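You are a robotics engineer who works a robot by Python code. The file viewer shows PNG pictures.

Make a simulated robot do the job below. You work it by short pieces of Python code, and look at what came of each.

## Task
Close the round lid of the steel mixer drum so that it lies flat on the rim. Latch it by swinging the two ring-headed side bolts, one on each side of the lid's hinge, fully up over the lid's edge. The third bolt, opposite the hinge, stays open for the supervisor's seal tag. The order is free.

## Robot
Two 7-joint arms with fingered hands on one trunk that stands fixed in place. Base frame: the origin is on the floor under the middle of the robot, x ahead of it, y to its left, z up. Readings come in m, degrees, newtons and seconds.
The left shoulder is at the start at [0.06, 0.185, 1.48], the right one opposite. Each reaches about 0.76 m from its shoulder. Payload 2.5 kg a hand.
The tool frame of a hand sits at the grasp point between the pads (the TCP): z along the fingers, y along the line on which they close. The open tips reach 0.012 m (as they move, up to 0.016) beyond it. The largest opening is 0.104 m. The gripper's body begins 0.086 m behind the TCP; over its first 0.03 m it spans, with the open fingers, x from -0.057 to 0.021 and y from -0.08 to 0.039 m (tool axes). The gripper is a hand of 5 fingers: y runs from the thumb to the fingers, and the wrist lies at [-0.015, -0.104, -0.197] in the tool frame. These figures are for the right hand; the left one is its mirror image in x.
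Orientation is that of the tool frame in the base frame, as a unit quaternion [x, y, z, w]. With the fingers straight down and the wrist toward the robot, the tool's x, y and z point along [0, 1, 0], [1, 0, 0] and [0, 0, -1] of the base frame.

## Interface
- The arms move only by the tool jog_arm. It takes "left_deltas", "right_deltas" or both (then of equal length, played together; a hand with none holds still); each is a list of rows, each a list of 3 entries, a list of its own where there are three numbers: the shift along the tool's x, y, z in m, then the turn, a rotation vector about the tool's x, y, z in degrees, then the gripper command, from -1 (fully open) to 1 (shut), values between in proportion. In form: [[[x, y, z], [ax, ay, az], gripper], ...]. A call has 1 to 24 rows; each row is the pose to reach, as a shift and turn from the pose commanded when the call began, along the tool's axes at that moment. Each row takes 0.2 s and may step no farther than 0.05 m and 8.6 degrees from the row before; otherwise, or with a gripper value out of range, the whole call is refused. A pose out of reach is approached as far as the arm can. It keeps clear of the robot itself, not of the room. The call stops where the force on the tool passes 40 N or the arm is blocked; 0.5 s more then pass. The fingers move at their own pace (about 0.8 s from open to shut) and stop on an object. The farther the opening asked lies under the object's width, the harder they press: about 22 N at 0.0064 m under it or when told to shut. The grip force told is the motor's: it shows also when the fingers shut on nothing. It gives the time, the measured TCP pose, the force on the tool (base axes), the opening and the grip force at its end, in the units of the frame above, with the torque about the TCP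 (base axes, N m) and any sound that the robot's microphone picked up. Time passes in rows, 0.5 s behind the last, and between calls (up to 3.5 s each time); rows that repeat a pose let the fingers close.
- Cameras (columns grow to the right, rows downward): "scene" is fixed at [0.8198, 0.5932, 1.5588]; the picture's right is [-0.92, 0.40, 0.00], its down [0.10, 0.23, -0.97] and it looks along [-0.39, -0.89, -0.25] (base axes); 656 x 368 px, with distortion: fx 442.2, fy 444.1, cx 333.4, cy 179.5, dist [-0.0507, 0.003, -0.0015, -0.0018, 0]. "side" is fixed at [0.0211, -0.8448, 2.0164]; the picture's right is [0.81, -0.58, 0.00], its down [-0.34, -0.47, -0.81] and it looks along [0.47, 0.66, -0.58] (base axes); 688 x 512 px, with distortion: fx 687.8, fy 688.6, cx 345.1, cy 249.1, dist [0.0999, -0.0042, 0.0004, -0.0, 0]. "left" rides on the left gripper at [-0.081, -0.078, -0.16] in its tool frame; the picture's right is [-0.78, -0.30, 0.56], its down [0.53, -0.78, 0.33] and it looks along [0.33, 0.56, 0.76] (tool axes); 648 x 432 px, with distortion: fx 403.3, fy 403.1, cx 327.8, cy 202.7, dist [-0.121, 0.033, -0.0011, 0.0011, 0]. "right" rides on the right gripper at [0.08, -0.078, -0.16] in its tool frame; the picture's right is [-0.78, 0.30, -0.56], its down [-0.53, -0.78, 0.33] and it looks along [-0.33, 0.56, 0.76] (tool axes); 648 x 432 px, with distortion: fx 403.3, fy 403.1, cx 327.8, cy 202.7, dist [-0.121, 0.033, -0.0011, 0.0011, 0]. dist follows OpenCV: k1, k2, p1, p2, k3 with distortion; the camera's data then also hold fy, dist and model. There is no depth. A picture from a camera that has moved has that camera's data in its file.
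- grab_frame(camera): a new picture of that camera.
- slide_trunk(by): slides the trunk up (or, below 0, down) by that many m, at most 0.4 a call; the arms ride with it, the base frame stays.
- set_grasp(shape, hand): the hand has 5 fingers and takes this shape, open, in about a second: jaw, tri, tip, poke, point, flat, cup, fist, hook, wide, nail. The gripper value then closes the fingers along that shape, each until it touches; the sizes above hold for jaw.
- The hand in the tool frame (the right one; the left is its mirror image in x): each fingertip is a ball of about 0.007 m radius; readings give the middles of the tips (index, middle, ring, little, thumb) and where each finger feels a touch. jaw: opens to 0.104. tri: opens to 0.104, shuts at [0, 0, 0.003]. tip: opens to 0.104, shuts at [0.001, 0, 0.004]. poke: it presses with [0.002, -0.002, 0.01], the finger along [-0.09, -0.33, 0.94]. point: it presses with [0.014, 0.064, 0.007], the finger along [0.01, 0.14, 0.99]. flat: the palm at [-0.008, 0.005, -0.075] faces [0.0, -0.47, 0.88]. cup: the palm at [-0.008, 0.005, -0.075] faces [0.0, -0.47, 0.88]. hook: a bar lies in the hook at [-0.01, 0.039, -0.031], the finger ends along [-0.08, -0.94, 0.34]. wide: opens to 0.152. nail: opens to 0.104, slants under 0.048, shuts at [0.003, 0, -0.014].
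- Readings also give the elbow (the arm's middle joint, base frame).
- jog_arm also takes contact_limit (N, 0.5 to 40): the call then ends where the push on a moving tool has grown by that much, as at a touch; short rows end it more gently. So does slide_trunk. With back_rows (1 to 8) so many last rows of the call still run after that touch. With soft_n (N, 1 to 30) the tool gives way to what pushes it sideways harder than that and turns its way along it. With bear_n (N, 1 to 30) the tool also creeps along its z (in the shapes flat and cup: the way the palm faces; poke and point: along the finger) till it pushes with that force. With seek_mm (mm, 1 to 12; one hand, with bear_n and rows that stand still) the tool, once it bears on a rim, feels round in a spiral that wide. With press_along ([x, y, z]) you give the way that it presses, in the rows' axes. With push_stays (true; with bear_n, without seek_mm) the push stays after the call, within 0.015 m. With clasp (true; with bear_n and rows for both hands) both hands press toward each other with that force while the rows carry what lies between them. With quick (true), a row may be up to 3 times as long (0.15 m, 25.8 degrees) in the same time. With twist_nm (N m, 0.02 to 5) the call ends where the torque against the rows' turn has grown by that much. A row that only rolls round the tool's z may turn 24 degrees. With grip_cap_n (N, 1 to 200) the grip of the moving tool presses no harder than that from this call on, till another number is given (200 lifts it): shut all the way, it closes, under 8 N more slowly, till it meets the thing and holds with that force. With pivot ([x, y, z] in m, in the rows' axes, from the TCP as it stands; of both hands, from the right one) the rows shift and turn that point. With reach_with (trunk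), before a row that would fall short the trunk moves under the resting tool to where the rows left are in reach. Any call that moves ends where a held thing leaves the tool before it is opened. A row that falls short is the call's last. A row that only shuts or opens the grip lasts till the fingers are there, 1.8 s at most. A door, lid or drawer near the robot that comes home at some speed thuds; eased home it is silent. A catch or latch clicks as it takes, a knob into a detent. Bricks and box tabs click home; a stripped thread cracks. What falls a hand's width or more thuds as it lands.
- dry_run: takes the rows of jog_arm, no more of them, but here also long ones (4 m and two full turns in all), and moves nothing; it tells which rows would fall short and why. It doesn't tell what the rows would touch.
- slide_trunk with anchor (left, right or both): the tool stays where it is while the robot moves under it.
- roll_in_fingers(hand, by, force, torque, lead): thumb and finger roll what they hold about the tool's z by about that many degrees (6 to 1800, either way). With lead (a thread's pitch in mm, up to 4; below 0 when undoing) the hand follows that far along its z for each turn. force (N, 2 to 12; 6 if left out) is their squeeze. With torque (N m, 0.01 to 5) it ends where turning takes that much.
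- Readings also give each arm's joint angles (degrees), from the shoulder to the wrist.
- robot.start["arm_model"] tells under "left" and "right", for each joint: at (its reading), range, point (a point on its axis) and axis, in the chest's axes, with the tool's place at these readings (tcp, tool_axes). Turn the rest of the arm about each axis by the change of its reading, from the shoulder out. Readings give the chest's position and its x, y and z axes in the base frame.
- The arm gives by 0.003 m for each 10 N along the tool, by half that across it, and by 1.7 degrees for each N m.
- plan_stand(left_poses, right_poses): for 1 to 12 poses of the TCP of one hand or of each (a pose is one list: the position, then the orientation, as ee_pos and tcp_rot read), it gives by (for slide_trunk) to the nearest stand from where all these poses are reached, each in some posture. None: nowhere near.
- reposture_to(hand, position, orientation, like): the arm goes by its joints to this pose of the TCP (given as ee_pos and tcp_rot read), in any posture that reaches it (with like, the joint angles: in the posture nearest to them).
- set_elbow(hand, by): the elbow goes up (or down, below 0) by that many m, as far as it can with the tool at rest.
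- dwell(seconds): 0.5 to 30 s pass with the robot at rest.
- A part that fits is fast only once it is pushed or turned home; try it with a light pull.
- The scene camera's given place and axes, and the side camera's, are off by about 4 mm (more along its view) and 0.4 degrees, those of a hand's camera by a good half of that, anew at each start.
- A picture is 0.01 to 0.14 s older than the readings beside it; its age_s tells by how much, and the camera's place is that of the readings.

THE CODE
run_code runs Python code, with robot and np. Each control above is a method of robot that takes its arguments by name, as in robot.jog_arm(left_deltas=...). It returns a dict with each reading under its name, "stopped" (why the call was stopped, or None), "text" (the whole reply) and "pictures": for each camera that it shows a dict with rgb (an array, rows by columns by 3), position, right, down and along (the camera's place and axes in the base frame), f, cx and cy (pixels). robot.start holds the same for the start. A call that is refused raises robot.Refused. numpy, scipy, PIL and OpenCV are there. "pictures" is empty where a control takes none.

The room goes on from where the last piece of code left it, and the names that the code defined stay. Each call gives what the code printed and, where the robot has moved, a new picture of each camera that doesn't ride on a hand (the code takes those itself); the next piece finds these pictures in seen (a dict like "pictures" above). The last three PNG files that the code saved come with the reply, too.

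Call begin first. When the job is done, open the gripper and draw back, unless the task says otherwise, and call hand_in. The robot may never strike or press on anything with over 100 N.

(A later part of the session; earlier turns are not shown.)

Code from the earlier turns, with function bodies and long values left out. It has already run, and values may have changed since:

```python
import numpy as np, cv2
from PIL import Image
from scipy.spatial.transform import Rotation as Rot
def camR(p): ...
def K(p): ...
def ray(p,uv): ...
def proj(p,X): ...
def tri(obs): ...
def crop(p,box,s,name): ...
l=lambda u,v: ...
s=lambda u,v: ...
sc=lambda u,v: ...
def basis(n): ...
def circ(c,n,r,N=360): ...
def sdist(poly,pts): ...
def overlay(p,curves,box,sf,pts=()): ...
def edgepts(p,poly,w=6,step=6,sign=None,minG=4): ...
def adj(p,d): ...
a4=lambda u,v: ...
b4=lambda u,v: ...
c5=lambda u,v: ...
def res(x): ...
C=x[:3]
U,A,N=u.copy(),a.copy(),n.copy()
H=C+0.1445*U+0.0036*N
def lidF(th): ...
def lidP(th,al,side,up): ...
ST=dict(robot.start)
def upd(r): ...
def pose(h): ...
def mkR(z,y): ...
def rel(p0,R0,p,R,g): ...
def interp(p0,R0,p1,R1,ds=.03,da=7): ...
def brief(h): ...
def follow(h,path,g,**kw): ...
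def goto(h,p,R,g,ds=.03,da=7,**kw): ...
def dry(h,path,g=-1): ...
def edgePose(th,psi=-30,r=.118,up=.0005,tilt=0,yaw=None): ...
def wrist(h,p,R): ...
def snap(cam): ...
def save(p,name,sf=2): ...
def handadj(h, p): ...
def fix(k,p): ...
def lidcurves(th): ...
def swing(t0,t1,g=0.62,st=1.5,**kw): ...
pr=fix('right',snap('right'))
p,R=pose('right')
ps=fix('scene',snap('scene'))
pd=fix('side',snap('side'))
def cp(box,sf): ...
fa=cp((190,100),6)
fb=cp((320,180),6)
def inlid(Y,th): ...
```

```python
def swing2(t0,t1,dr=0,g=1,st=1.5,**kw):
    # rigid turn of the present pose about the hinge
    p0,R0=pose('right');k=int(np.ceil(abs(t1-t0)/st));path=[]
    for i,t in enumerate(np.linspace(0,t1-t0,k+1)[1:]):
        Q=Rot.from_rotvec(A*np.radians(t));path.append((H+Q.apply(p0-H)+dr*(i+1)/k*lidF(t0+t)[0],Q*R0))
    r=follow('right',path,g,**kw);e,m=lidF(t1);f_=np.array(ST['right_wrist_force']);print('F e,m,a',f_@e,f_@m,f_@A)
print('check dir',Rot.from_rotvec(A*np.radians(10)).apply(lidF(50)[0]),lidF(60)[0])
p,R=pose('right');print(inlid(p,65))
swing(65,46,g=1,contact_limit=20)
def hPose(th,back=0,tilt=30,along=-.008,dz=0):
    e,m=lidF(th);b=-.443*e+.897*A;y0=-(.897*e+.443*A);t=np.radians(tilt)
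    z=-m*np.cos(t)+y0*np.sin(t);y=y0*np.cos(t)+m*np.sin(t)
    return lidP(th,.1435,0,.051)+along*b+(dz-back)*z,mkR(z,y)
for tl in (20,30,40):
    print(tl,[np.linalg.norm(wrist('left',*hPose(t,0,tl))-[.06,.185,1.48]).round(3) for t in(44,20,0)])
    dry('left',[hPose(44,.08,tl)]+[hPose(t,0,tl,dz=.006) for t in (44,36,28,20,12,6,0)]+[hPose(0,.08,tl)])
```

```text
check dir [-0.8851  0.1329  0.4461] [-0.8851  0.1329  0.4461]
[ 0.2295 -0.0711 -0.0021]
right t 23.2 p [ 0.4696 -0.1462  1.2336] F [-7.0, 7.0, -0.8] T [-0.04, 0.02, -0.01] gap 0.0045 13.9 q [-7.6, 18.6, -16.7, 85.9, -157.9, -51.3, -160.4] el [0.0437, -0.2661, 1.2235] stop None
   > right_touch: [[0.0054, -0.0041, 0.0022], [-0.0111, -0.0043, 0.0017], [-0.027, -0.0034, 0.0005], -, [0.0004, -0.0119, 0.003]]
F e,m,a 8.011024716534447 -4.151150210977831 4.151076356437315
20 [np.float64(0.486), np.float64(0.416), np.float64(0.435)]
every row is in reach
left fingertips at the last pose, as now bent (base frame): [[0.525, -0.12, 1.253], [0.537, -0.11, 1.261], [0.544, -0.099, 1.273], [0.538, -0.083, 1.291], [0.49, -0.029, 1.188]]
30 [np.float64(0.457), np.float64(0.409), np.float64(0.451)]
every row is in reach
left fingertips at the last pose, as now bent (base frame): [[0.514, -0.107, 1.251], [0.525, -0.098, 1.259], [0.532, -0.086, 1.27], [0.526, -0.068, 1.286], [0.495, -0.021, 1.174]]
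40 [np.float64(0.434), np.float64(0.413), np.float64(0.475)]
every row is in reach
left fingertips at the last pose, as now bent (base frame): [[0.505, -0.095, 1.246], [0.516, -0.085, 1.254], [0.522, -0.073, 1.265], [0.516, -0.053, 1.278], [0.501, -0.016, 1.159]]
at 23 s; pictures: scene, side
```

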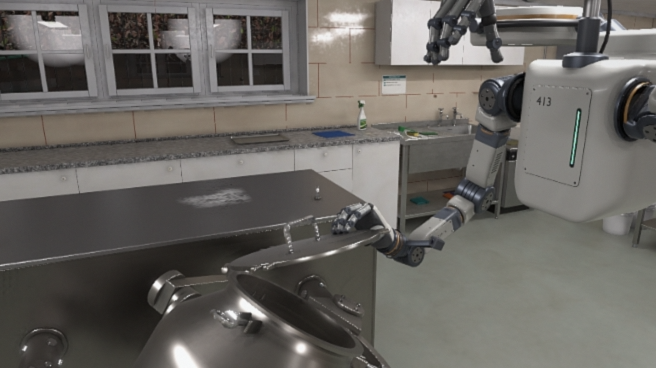

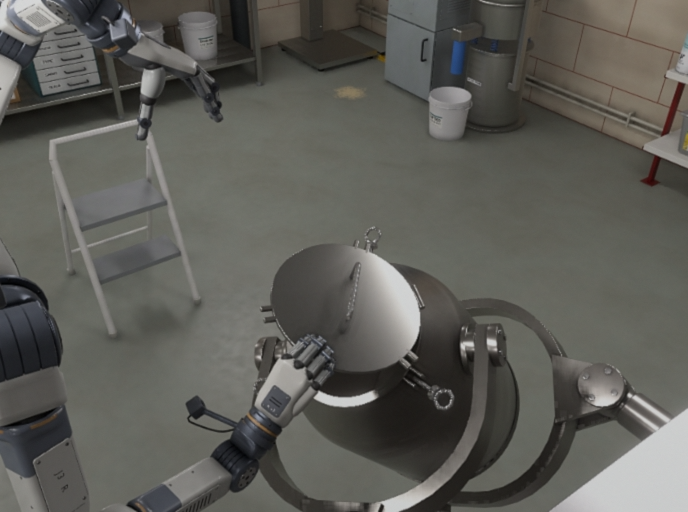

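```python
p,R=hPose(44,.085,20)
goto('left',p,R,-0.2,ds=.025,da=5)
def hcurve(th): return np.array([lidP(th,.1435-.443*t,.897*t,.051) for t in np.linspace(-.055,.055,23)])
pl=fix('left',snap('left'));ps=fix('scene',snap('scene'));pd=fix('side',snap('side'))
Image.fromarray(overlay(pl,lidcurves(44)+[hcurve(44)],(0,0,648,432),2)).save('a.png')
Image.fromarray(overlay(ps,lidcurves(44)+[hcurve(44)],(200,120,440,340),5)).save('b.png')
brief('right')
```

```text
left t 27.1 p [ 0.5637 -0.1334  1.3661] F [0.3, 0.0, 0.3] T [0.03, 0.0, 0.01] gap 0.0624 0.0 q [100.6, -4.9, -89.5, 54.7, 77.7, -61.1, 17.6] el [0.3218, 0.1399, 1.5298] stop None
   > right_touch: [[0.0043, -0.0041, 0.002], [-0.011, -0.004, 0.0012], [-0.0285, -0.0035, 0.0], -, [-0.0002, -0.0118, 0.0032]]
right t 27.1 p [ 0.4695 -0.1462  1.2331] F [-6.4, 7.8, 0.9] T [-0.02, 0.08, 0.02] gap 0.0043 13.7 q [-7.6, 18.6, -16.8, 85.6, -157.9, -51.4, -160.3] el [0.0424, -0.2619, 1.2238] stop None
   > right_touch: [[0.0043, -0.0041, 0.002], [-0.011, -0.004, 0.0012], [-0.0285, -0.0035, 0.0], -, [-0.0002, -0.0118, 0.0032]]
at 27 s; pictures: scene, side, a.png, b.png
```

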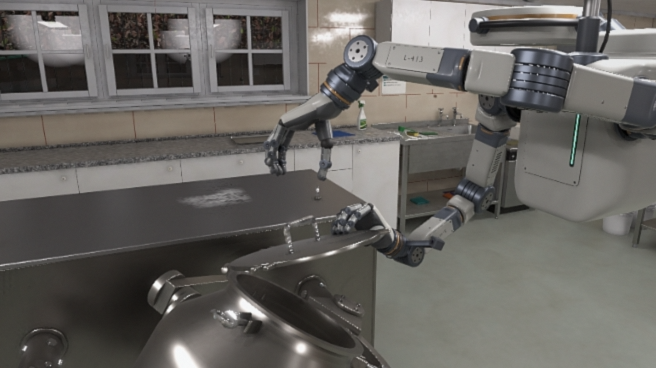

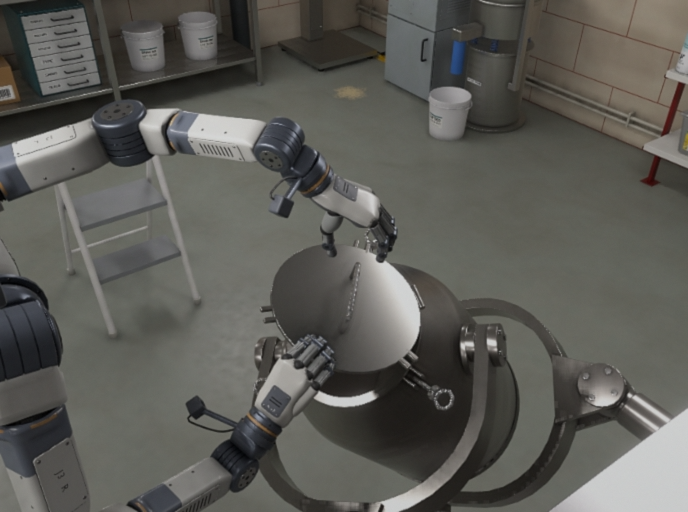

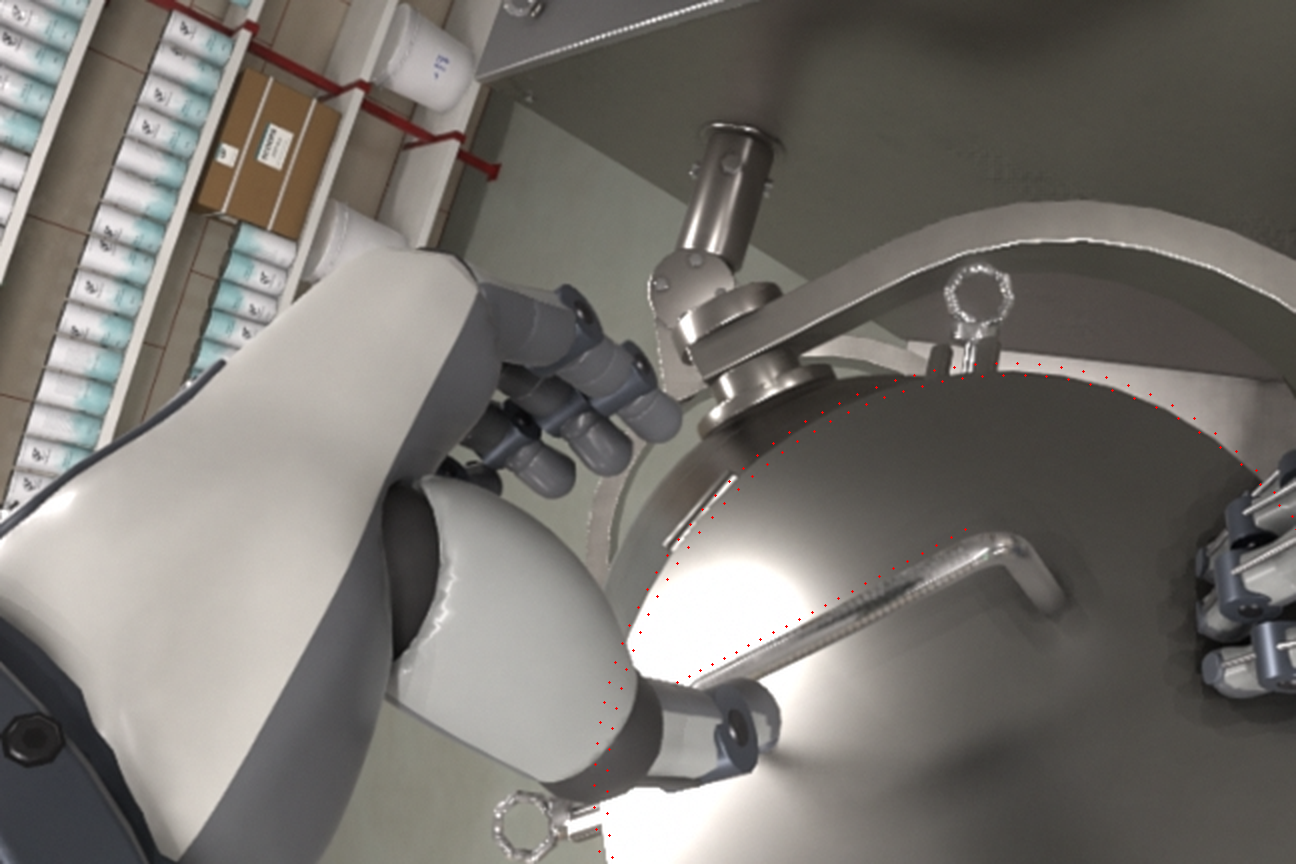

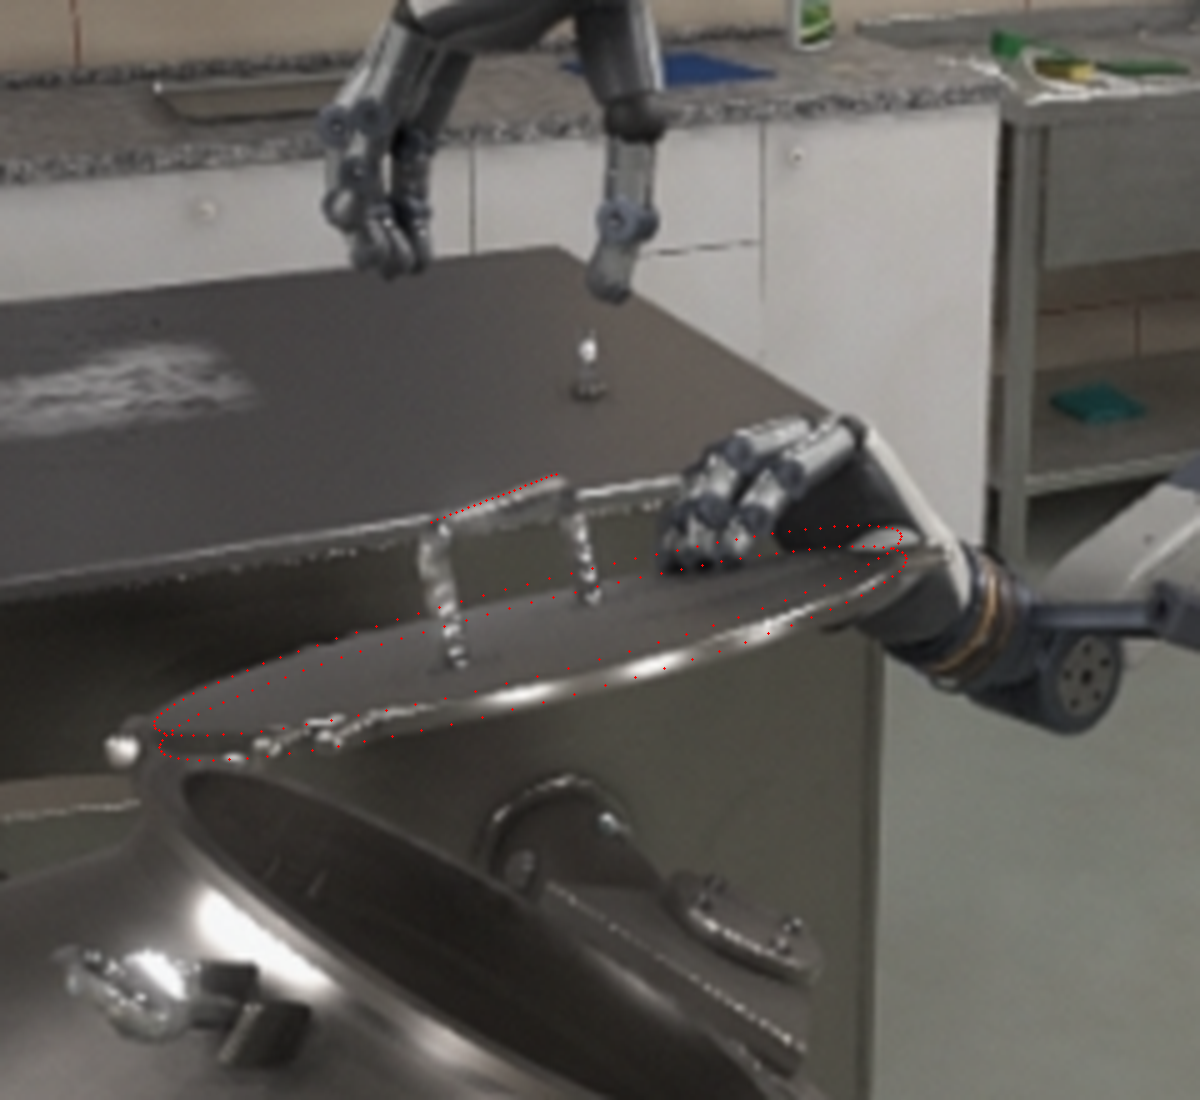

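```python
Y,e_=tri([(pl,l(1004,546)),(ps,cp((200,120),5)(566,488))]);print(Y,inlid(Y,43),e_)
p,R=hPose(43,0,20,dz=.009)
print('corner in tool',R.inv().apply(Y-p))
off=R.inv().apply(Y-p);p=p+R.apply([0,off[1],off[2]+.009])
pHg,RHg=p,R
goto('left',p,R,-0.2,ds=.01,contact_limit=5)
pl=fix('left',snap('left'));ps=fix('scene',snap('scene'))
save(pl,'a.png');crop(ps,(200,120,440,340),5,'b.png')
```

```text
[ 0.5343 -0.1562  1.2648] [ 0.172  -0.0533  0.0458] [array([-3.9, -3.4]), array([1.4, 0.6])]
corner in tool [-0.0524 -0.0036 -0.0048]
left t 31.5 p [ 0.5699 -0.1187  1.2666] F [-0.7, -0.8, -0.4] T [-0.02, 0.01, 0.03] gap 0.0624 0.0 q [89.9, -1.1, -95.1, 59.6, 68.3, -51.5, 22.7] el [0.3297, 0.1587, 1.4774] stop None
   > right_touch: [[0.005, -0.0037, 0.0024], [-0.0114, -0.0048, 0.0024], [-0.0277, -0.0027, 0.0017], -, [-0.0006, -0.0121, 0.0032]]
at 32 s; pictures: scene, side, a.png, b.png
```

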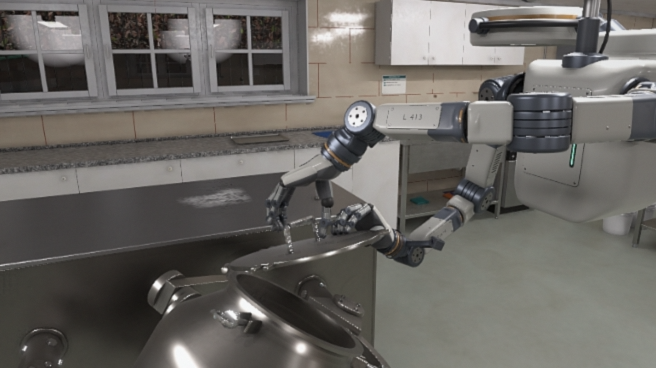

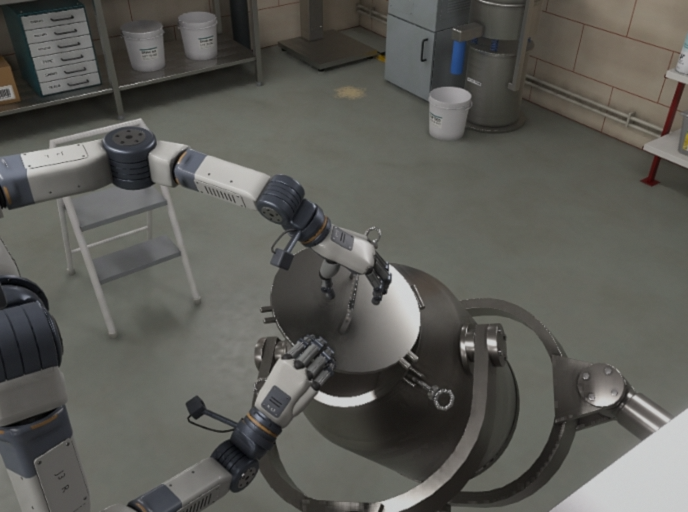

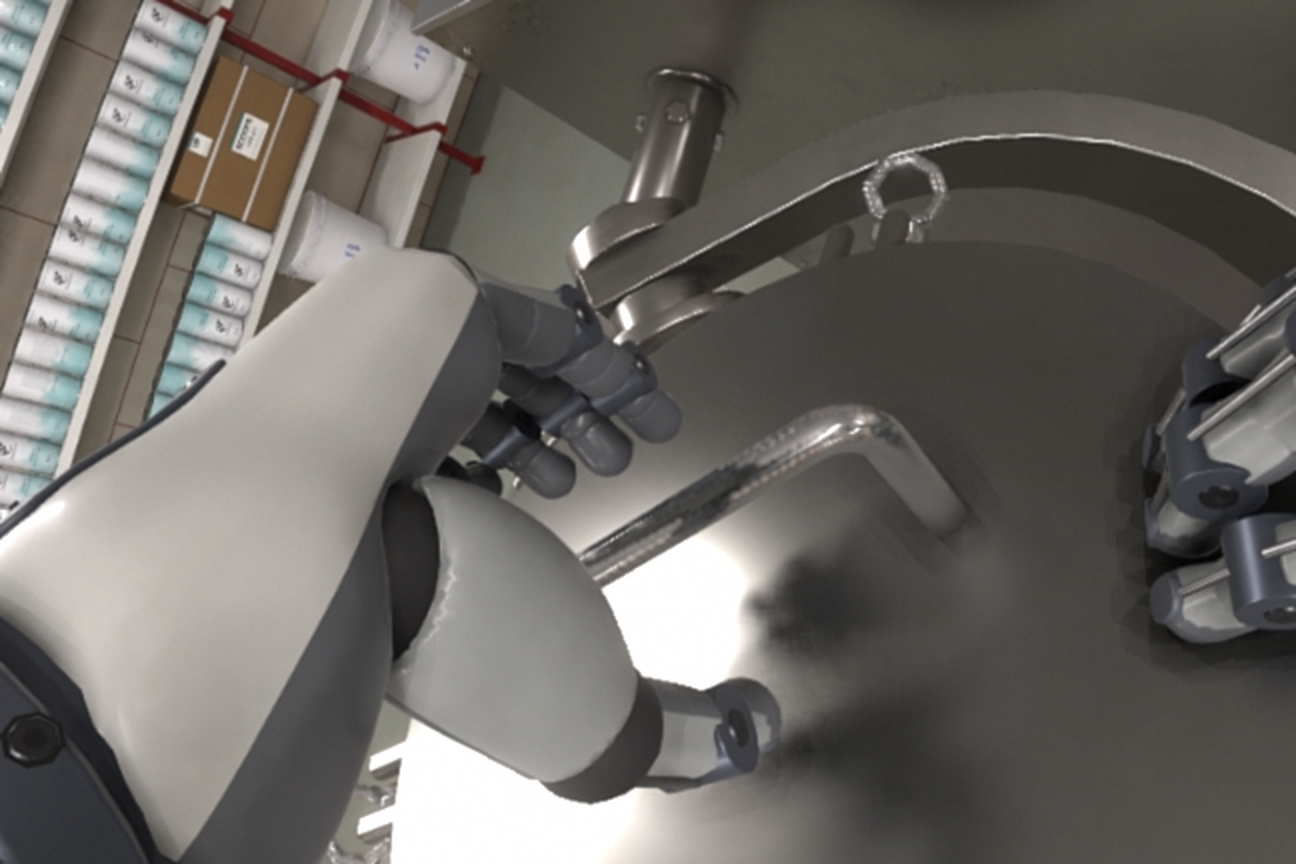

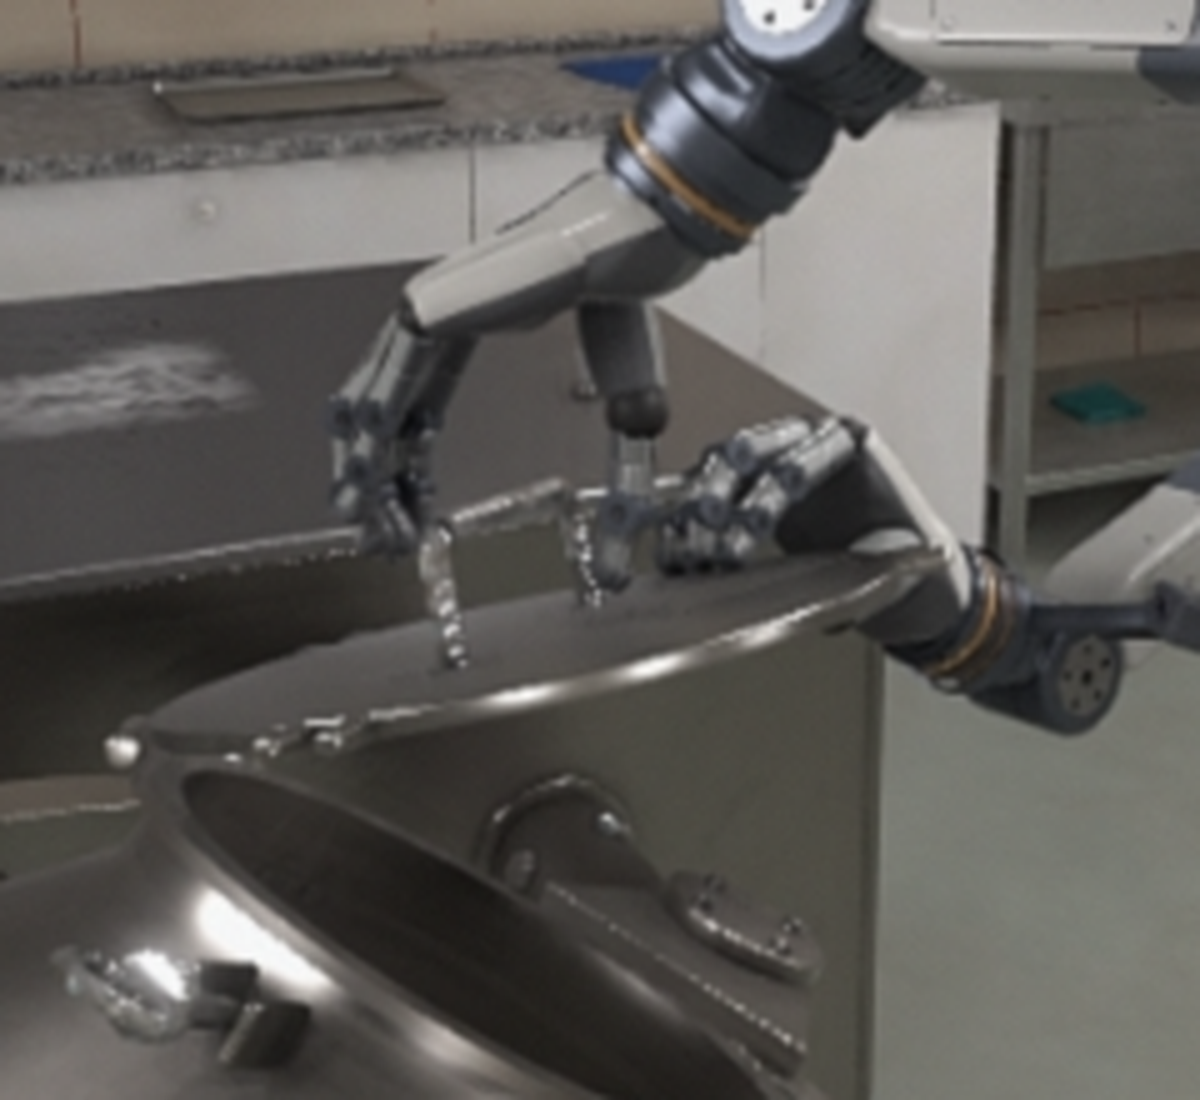

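```python
follow('left',[(pHg,RHg)]*7,1,grip_cap_n=200)
print(ST['left_fingertips']);brief('right')
pl=fix('left',snap('left'));ps=fix('scene',snap('scene'))
save(pl,'a.png');crop(ps,(200,120,440,340),5,'b.png')
```

```text
left t 33.4 p [ 0.5706 -0.1178  1.265 ] F [-0.4, 0.0, 0.4] T [0.01, 0.03, -0.02] gap 0.0102 0.2 q [89.7, -0.7, -95.3, 60.1, 67.6, -50.8, 23.2] el [0.329, 0.1638, 1.4771] stop None
   > right_touch: [[0.0062, -0.005, 0.0019], [-0.0114, -0.0044, 0.0019], [-0.0279, -0.0024, 0.0012], -, [-0.0001, -0.0123, 0.0029]]
[[-0.0061, 0.0107, 0.0049], [0.0107, 0.0107, 0.0041], [0.0265, 0.0132, -0.0002], [0.0433, 0.0157, -0.0124], [-0.0001, -0.0161, 0.0027]]
right t 33.4 p [ 0.4699 -0.1464  1.2331] F [-5.2, 6.5, -0.7] T [0.02, 0.06, -0.01] gap 0.0046 14.1 q [-7.6, 18.8, -17.0, 85.8, -157.4, -51.3, -160.7] el [0.0467, -0.268, 1.2227] stop None
   > right_touch: [[0.0062, -0.005, 0.0019], [-0.0114, -0.0044, 0.0019], [-0.0279, -0.0024, 0.0012], -, [-0.0001, -0.0123, 0.0029]]
at 34 s; pictures: scene, side, a.png, b.png
```

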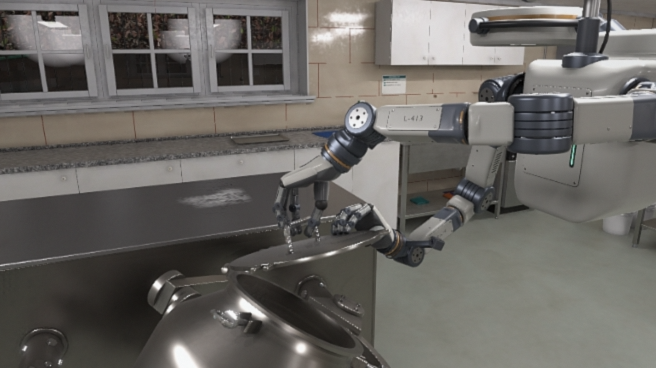

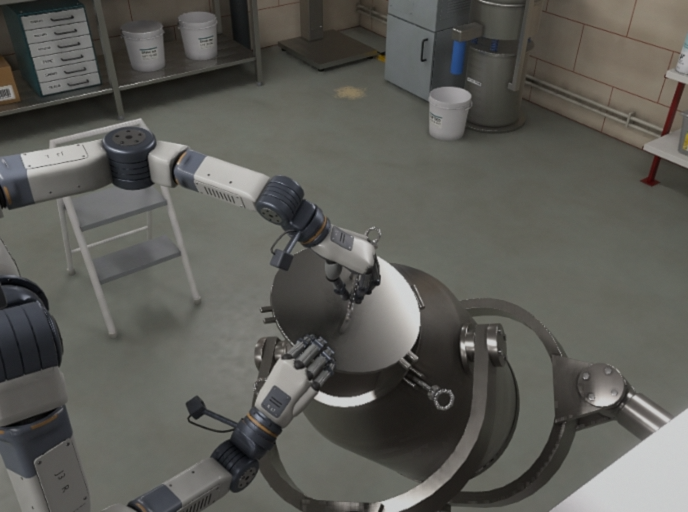

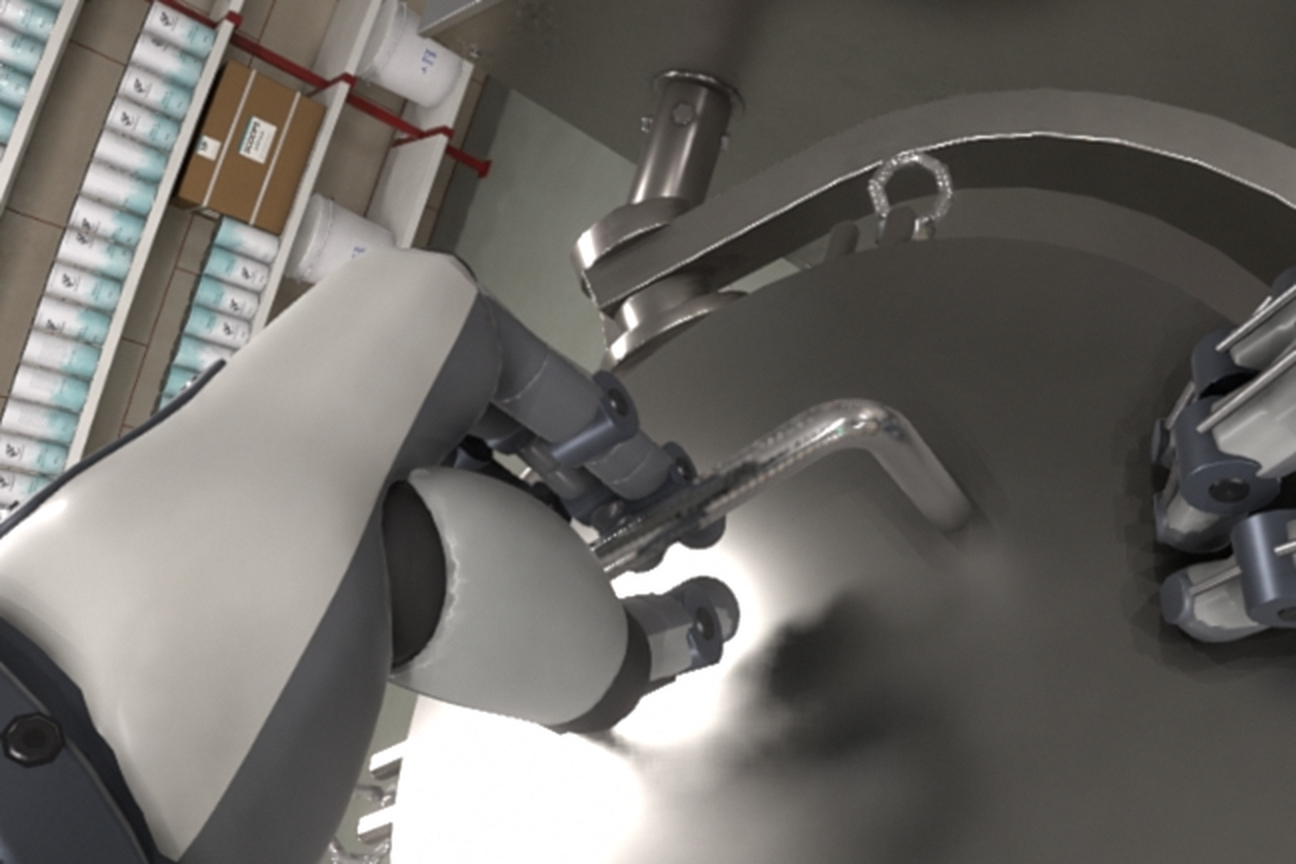

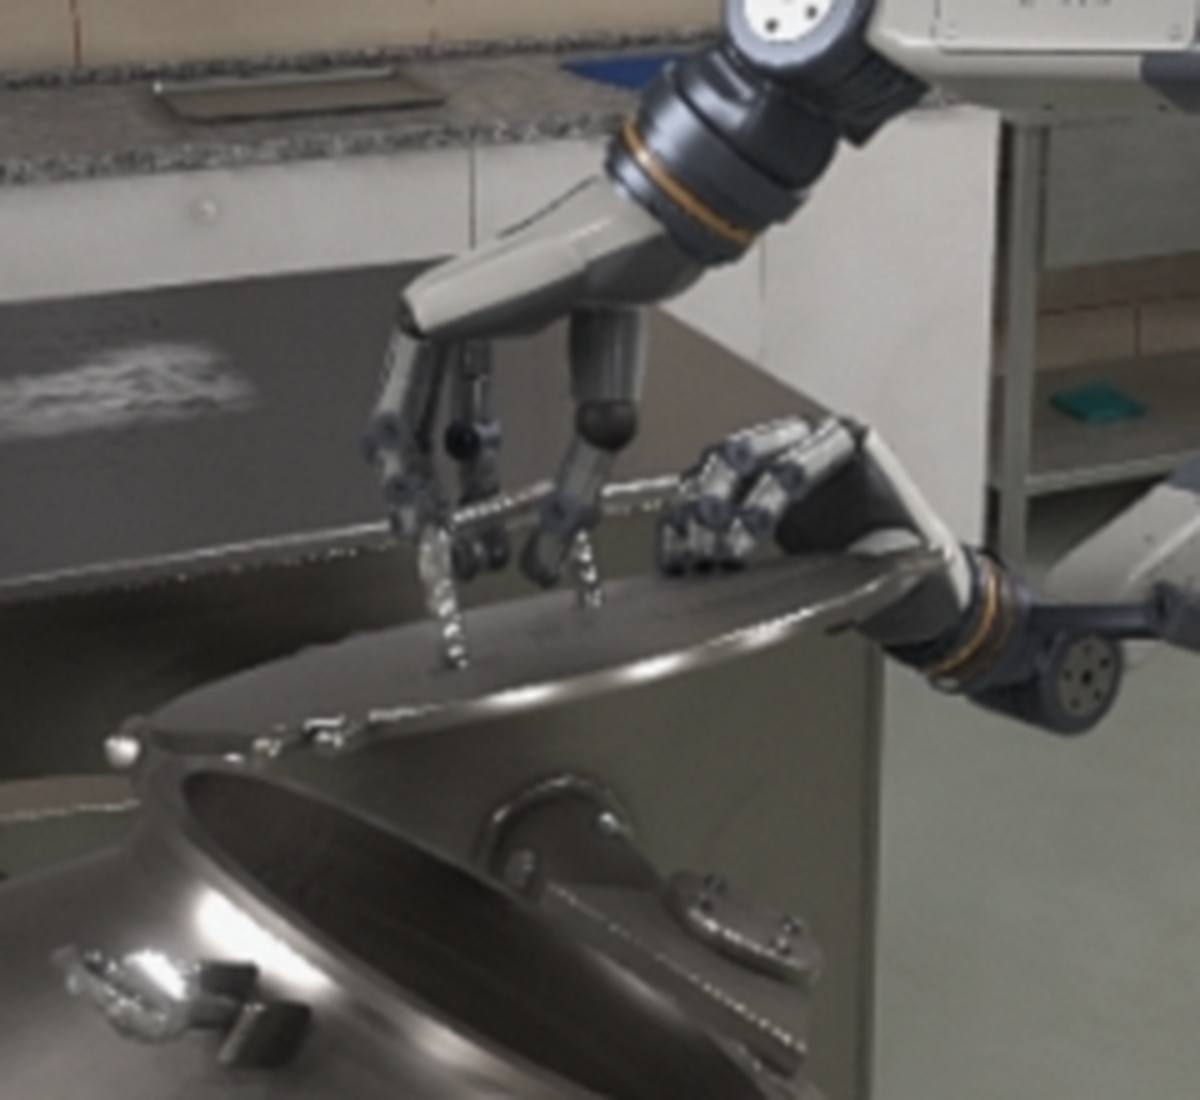

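```python
print(ST['text'])
r=upd(robot.jog_arm(left_deltas=[[[0,0,0],[0,0,0],1]]*4))
print(r['text'])
pl=fix('left',snap('left'));ps=fix('scene',snap('scene'))
save(pl,'a.png');crop(ps,(200,120,440,340),5,'b.png')
```

```text
time: 33.4
left_ee_pos: [0.5706, -0.1178, 1.265]
left_tcp_rot: [0.916, 0.39, 0.095, -0.013]
left_wrist_force: [-0.4, 0.0, 0.4]
left_mean force: [0.03, -0.03, -0.06]
left_wrist_torque: [0.01, 0.03, -0.02]
left_finger_gap: 0.0102
left_finger_force: 0.2
left_shape: jaw
left_fingertips: [[-0.0061, 0.0107, 0.0049], [0.0107, 0.0107, 0.0041], [0.0265, 0.0132, -0.0002], [0.0433, 0.0157, -0.0124], [-0.0001, -0.0161, 0.0027]]
left_joint angles: [89.7, -0.7, -95.3, 60.1, 67.6, -50.8, 23.2]
left_elbow: [0.329, 0.1638, 1.4771]
right_ee_pos: [0.4699, -0.1464, 1.2331]
right_tcp_rot: [0.485, 0.512, 0.659, 0.262]
right_wrist_force: [-5.2, 6.5, -0.7]
right_mean force: [-5.56, 6.74, -0.83]
right_wrist_torque: [0.02, 0.06, -0.01]
right_finger_gap: 0.0046
right_finger_force: 14.1
right_shape: jaw
right_fingertips: [[0.0059, 0.001, 0.0015], [-0.0112, 0.004, 0.0004], [-0.0281, 0.0018, 0.0003], [-0.042, 0.0036, -0.0137], [-0.0007, -0.0164, 0.0029]]
right_touch: [[0.0062, -0.005, 0.0019], [-0.0114, -0.0044, 0.0019], [-0.0279, -0.0024, 0.0012], -, [-0.0001, -0.0123, 0.0029]]
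right_joint angles: [-7.6, 18.8, -17.0, 85.8, -157.4, -51.3, -160.7]
right_elbow: [0.0467, -0.268, 1.2227]
left joints allow a turn about the tool's z of: [40.0, -60.0]
trunk travel left (down, up): [-0.875, 0.065]
chest position: [-0.0014, 0.0024, 1.4806]
chest axes: [[1.0, 0.0, 0.0003], [0.0, 1.0, -0.0009], [-0.0003, 0.0009, 1.0]]
time: 34.7
left_ee_pos: [0.5717, -0.1173, 1.2645]
left_tcp_rot: [0.916, 0.39, 0.095, -0.014]
left_wrist_force: [2.8, -2.2, 0.3]
left_mean force: [2.75, -3.03, 0.19]
left_wrist_torque: [0.02, 0.04, -0.1]
left_finger_gap: 0.0
left_finger_force: 22.1
left_shape: jaw
left_fingertips: [[-0.0061, 0.0041, 0.0055], [0.0112, 0.0002, 0.0015], [0.0269, 0.0005, 0.001], [0.0429, 0.0091, -0.0125], [0.0003, -0.004, 0.0022]]
left_touch: [[-0.0072, 0.0052, -0.0138], -, -, [0.0432, 0.0051, -0.0139], [-0.0012, -0.0029, -0.0054]]
left_joint angles: [89.5, -0.9, -95.3, 59.8, 67.7, -50.8, 22.8]
left_elbow: [0.3312, 0.1585, 1.4764]
right_ee_pos: [0.4701, -0.1464, 1.232]
right_tcp_rot: [0.484, 0.513, 0.659, 0.261]
right_wrist_force: [-6.4, 6.6, -1.5]
right_mean force: [-5.82, 7.09, -0.84]
right_wrist_torque: [0.02, 0.04, 0.02]
right_finger_gap: 0.0052
right_finger_force: 14.0
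right_shape: jaw
right_fingertips: [[0.0059, 0.001, 0.0015], [-0.0112, 0.004, 0.0004], [-0.0281, 0.0018, 0.0003], [-0.042, 0.0036, -0.0137], [-0.0007, -0.0164, 0.0029]]
right_touch: [[0.0061, -0.0042, 0.0026], [-0.0112, -0.0042, 0.0017], [-0.0278, -0.0029, 0.0009], -, [0.0, -0.0124, 0.0036]]
right_joint angles: [-7.6, 18.8, -17.0, 85.8, -157.4, -51.3, -160.7]
right_elbow: [0.0462, -0.2663, 1.2232]
left joints allow a turn about the tool's z of: [40.0, -60.0]
trunk travel left (down, up): [-0.875, 0.065]
chest position: [0.0013, 0.0, 1.4791]
chest axes: [[1.0, 0.0, -0.0004], [0.0, 1.0, -0.0005], [0.0004, 0.0005, 1.0]]
at 35 s; pictures: scene, side, a.png, b.png
```

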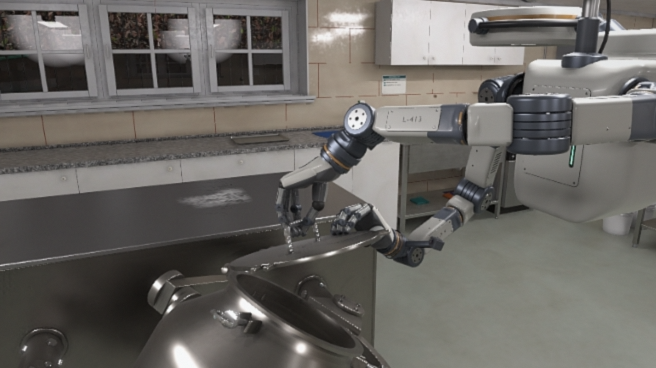

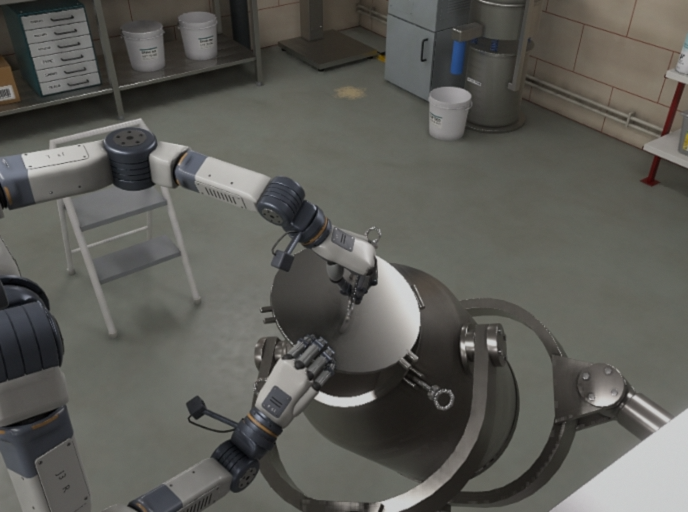

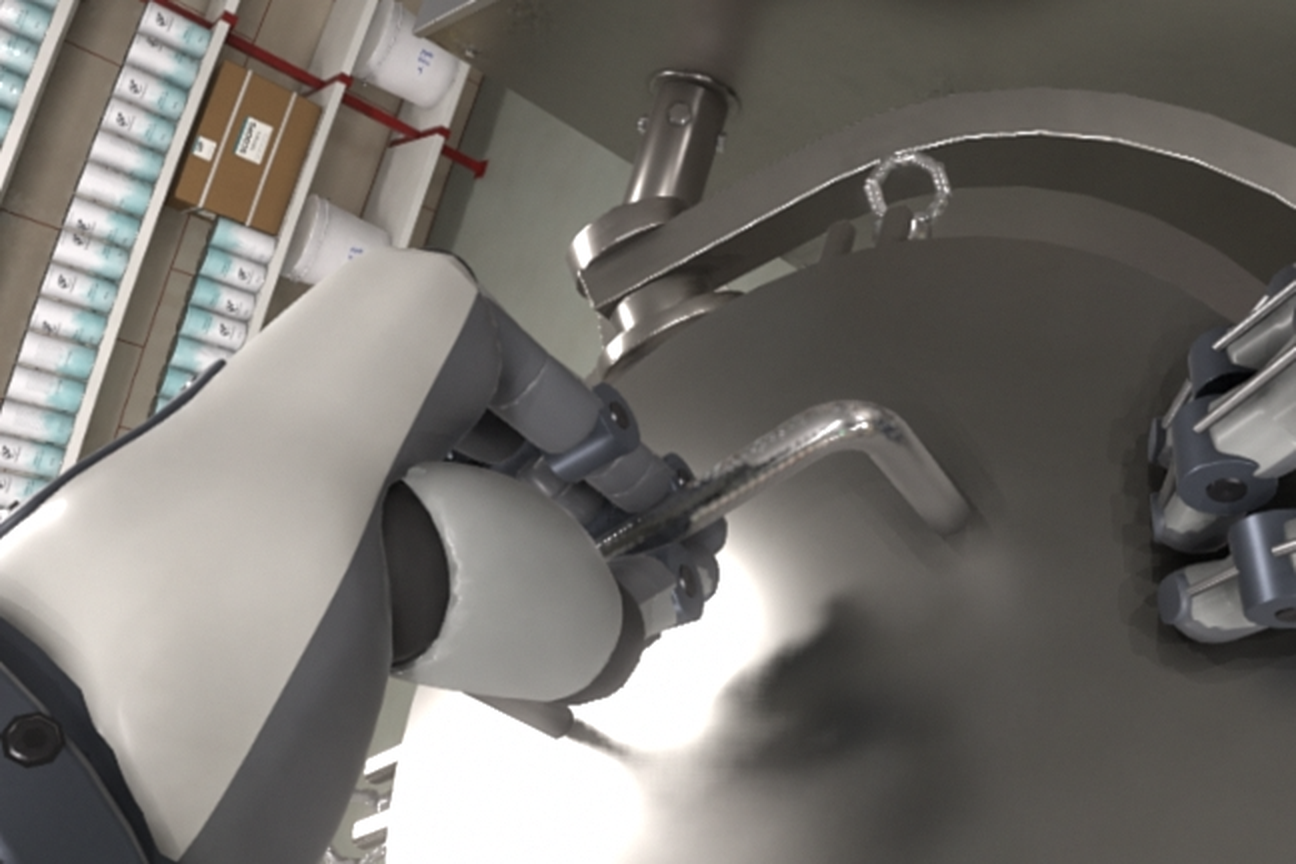

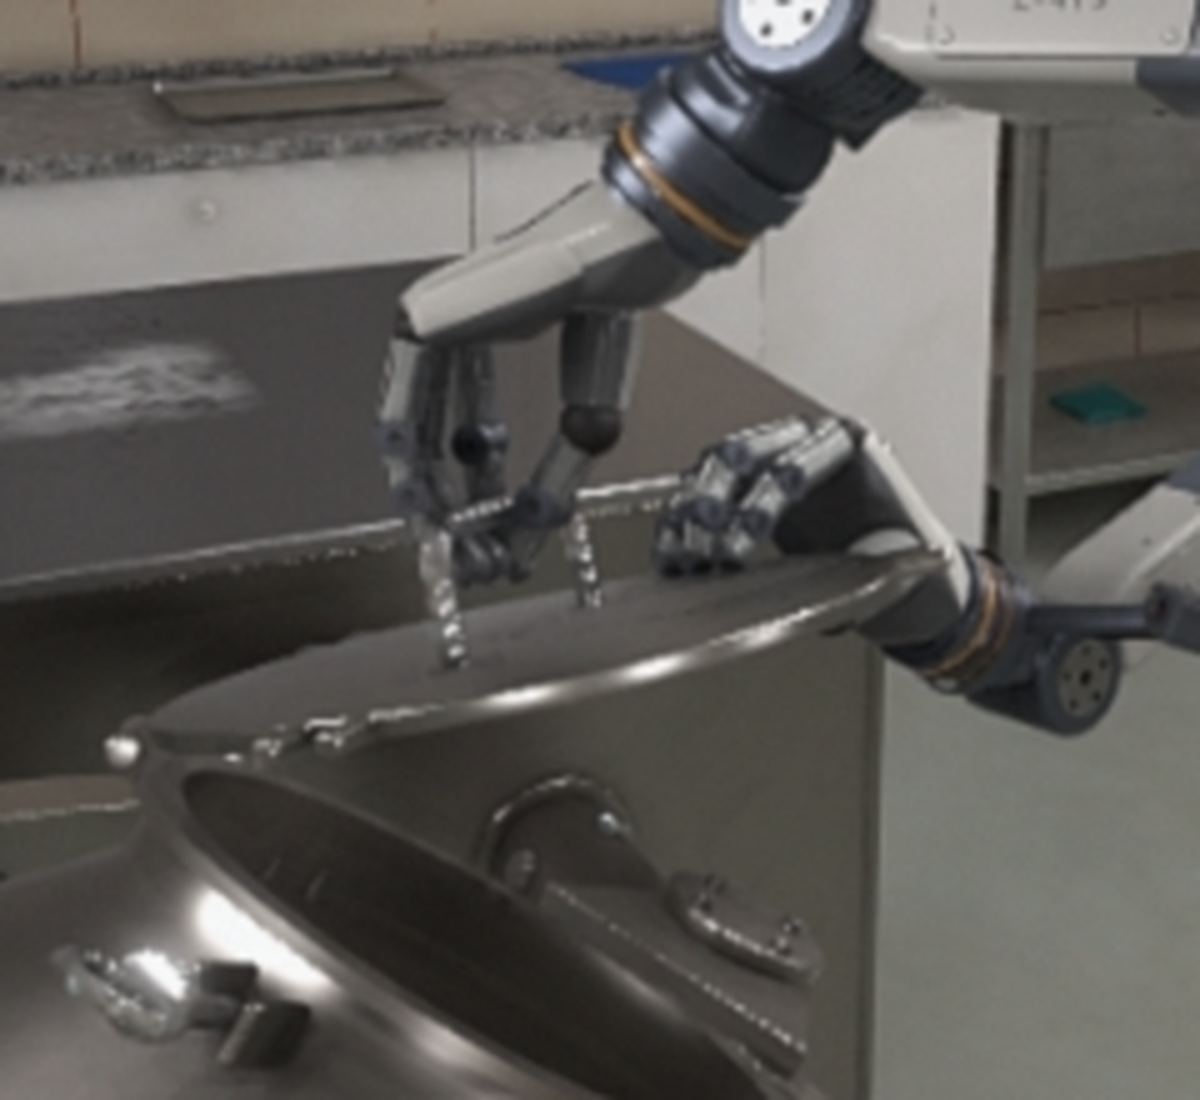

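```python
r=upd(robot.jog_arm(right_deltas=[[[0,0,0],[0,0,0],g_] for g_ in (.9,.8,.7,.6,.5,.4,.3,.3,.3,.3,.3,.3)]))
print(r['text'])
r=upd(robot.dwell(seconds=1.5));brief('left');print(ST['left_fingertips'])
pr=fix('right',snap('right'));ps=fix('scene',snap('scene'))
save(pr,'a.png');crop(ps,(200,120,440,340),5,'b.png')
```

```text
time: 40.0
left_ee_pos: [0.5703, -0.1185, 1.2597]
left_tcp_rot: [0.917, 0.388, 0.093, -0.015]
left_wrist_force: [-3.0, 1.9, -5.7]
left_mean force: [-2.51, 1.96, -4.78]
left_wrist_torque: [-0.02, -0.03, -0.07]
left_finger_gap: 0.0
left_finger_force: 22.6
left_shape: jaw
left_fingertips: [[-0.0052, 0.0028, 0.0044], [0.0109, -0.002, 0.0023], [0.0269, 0.0005, 0.001], [0.0434, 0.0072, -0.0116], [0.0001, -0.0058, 0.0031]]
left_touch: [[-0.0063, 0.0025, -0.0123], -, -, [0.0438, 0.0032, -0.0132], [0.0004, -0.0061, -0.0072]]
left_joint angles: [89.2, -0.6, -95.5, 60.2, 67.5, -50.5, 22.9]
left_elbow: [0.3315, 0.1611, 1.4734]
right_ee_pos: [0.4696, -0.1451, 1.2272]
right_tcp_rot: [0.487, 0.517, 0.654, 0.261]
right_wrist_force: [0.2, 0.4, -0.4]
right_mean force: [-0.1, 0.33, -0.15]
right_wrist_torque: [-0.04, 0.0, -0.02]
right_finger_gap: 0.0354
right_finger_force: 0.1
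right_shape: jaw
right_fingertips: [[0.006, 0.0248, 0.004], [-0.0112, 0.0247, 0.0042], [-0.0274, 0.0259, -0.0004], [-0.0417, 0.0285, -0.0128], [0.0006, -0.0259, 0.003]]
right_joint angles: [-7.9, 18.6, -17.2, 85.6, -157.5, -51.1, -161.3]
right_elbow: [0.0465, -0.2673, 1.2223]
right joints allow a turn about the tool's z of: [50.0, -20.0]
trunk travel left (down, up): [-0.875, 0.065]
chest position: [0.0017, -0.0005, 1.4791]
chest axes: [[1.0, 0.0, -0.0006], [0.0, 1.0, -0.0001], [0.0006, 0.0001, 1.0]]
left t 41.5 p [ 0.5703 -0.1184  1.2595] F [-3.3, 2.2, -5.6] T [-0.06, -0.04, -0.12] gap 0.0 21.7 q [89.2, -0.6, -95.5, 60.2, 67.4, -50.5, 22.9] el [0.3315, 0.1611, 1.4734] stop None
   > left_touch: [[-0.0057, 0.0031, -0.0123], -, -, [0.0439, 0.0033, -0.0138], [-0.0007, -0.0052, -0.0068]]
[[-0.0052, 0.0028, 0.0044], [0.0109, -0.002, 0.0023], [0.0269, 0.0005, 0.001], [0.0434, 0.0072, -0.0116], [0.0001, -0.0058, 0.0031]]
at 42 s; pictures: scene, side, a.png, b.png
```

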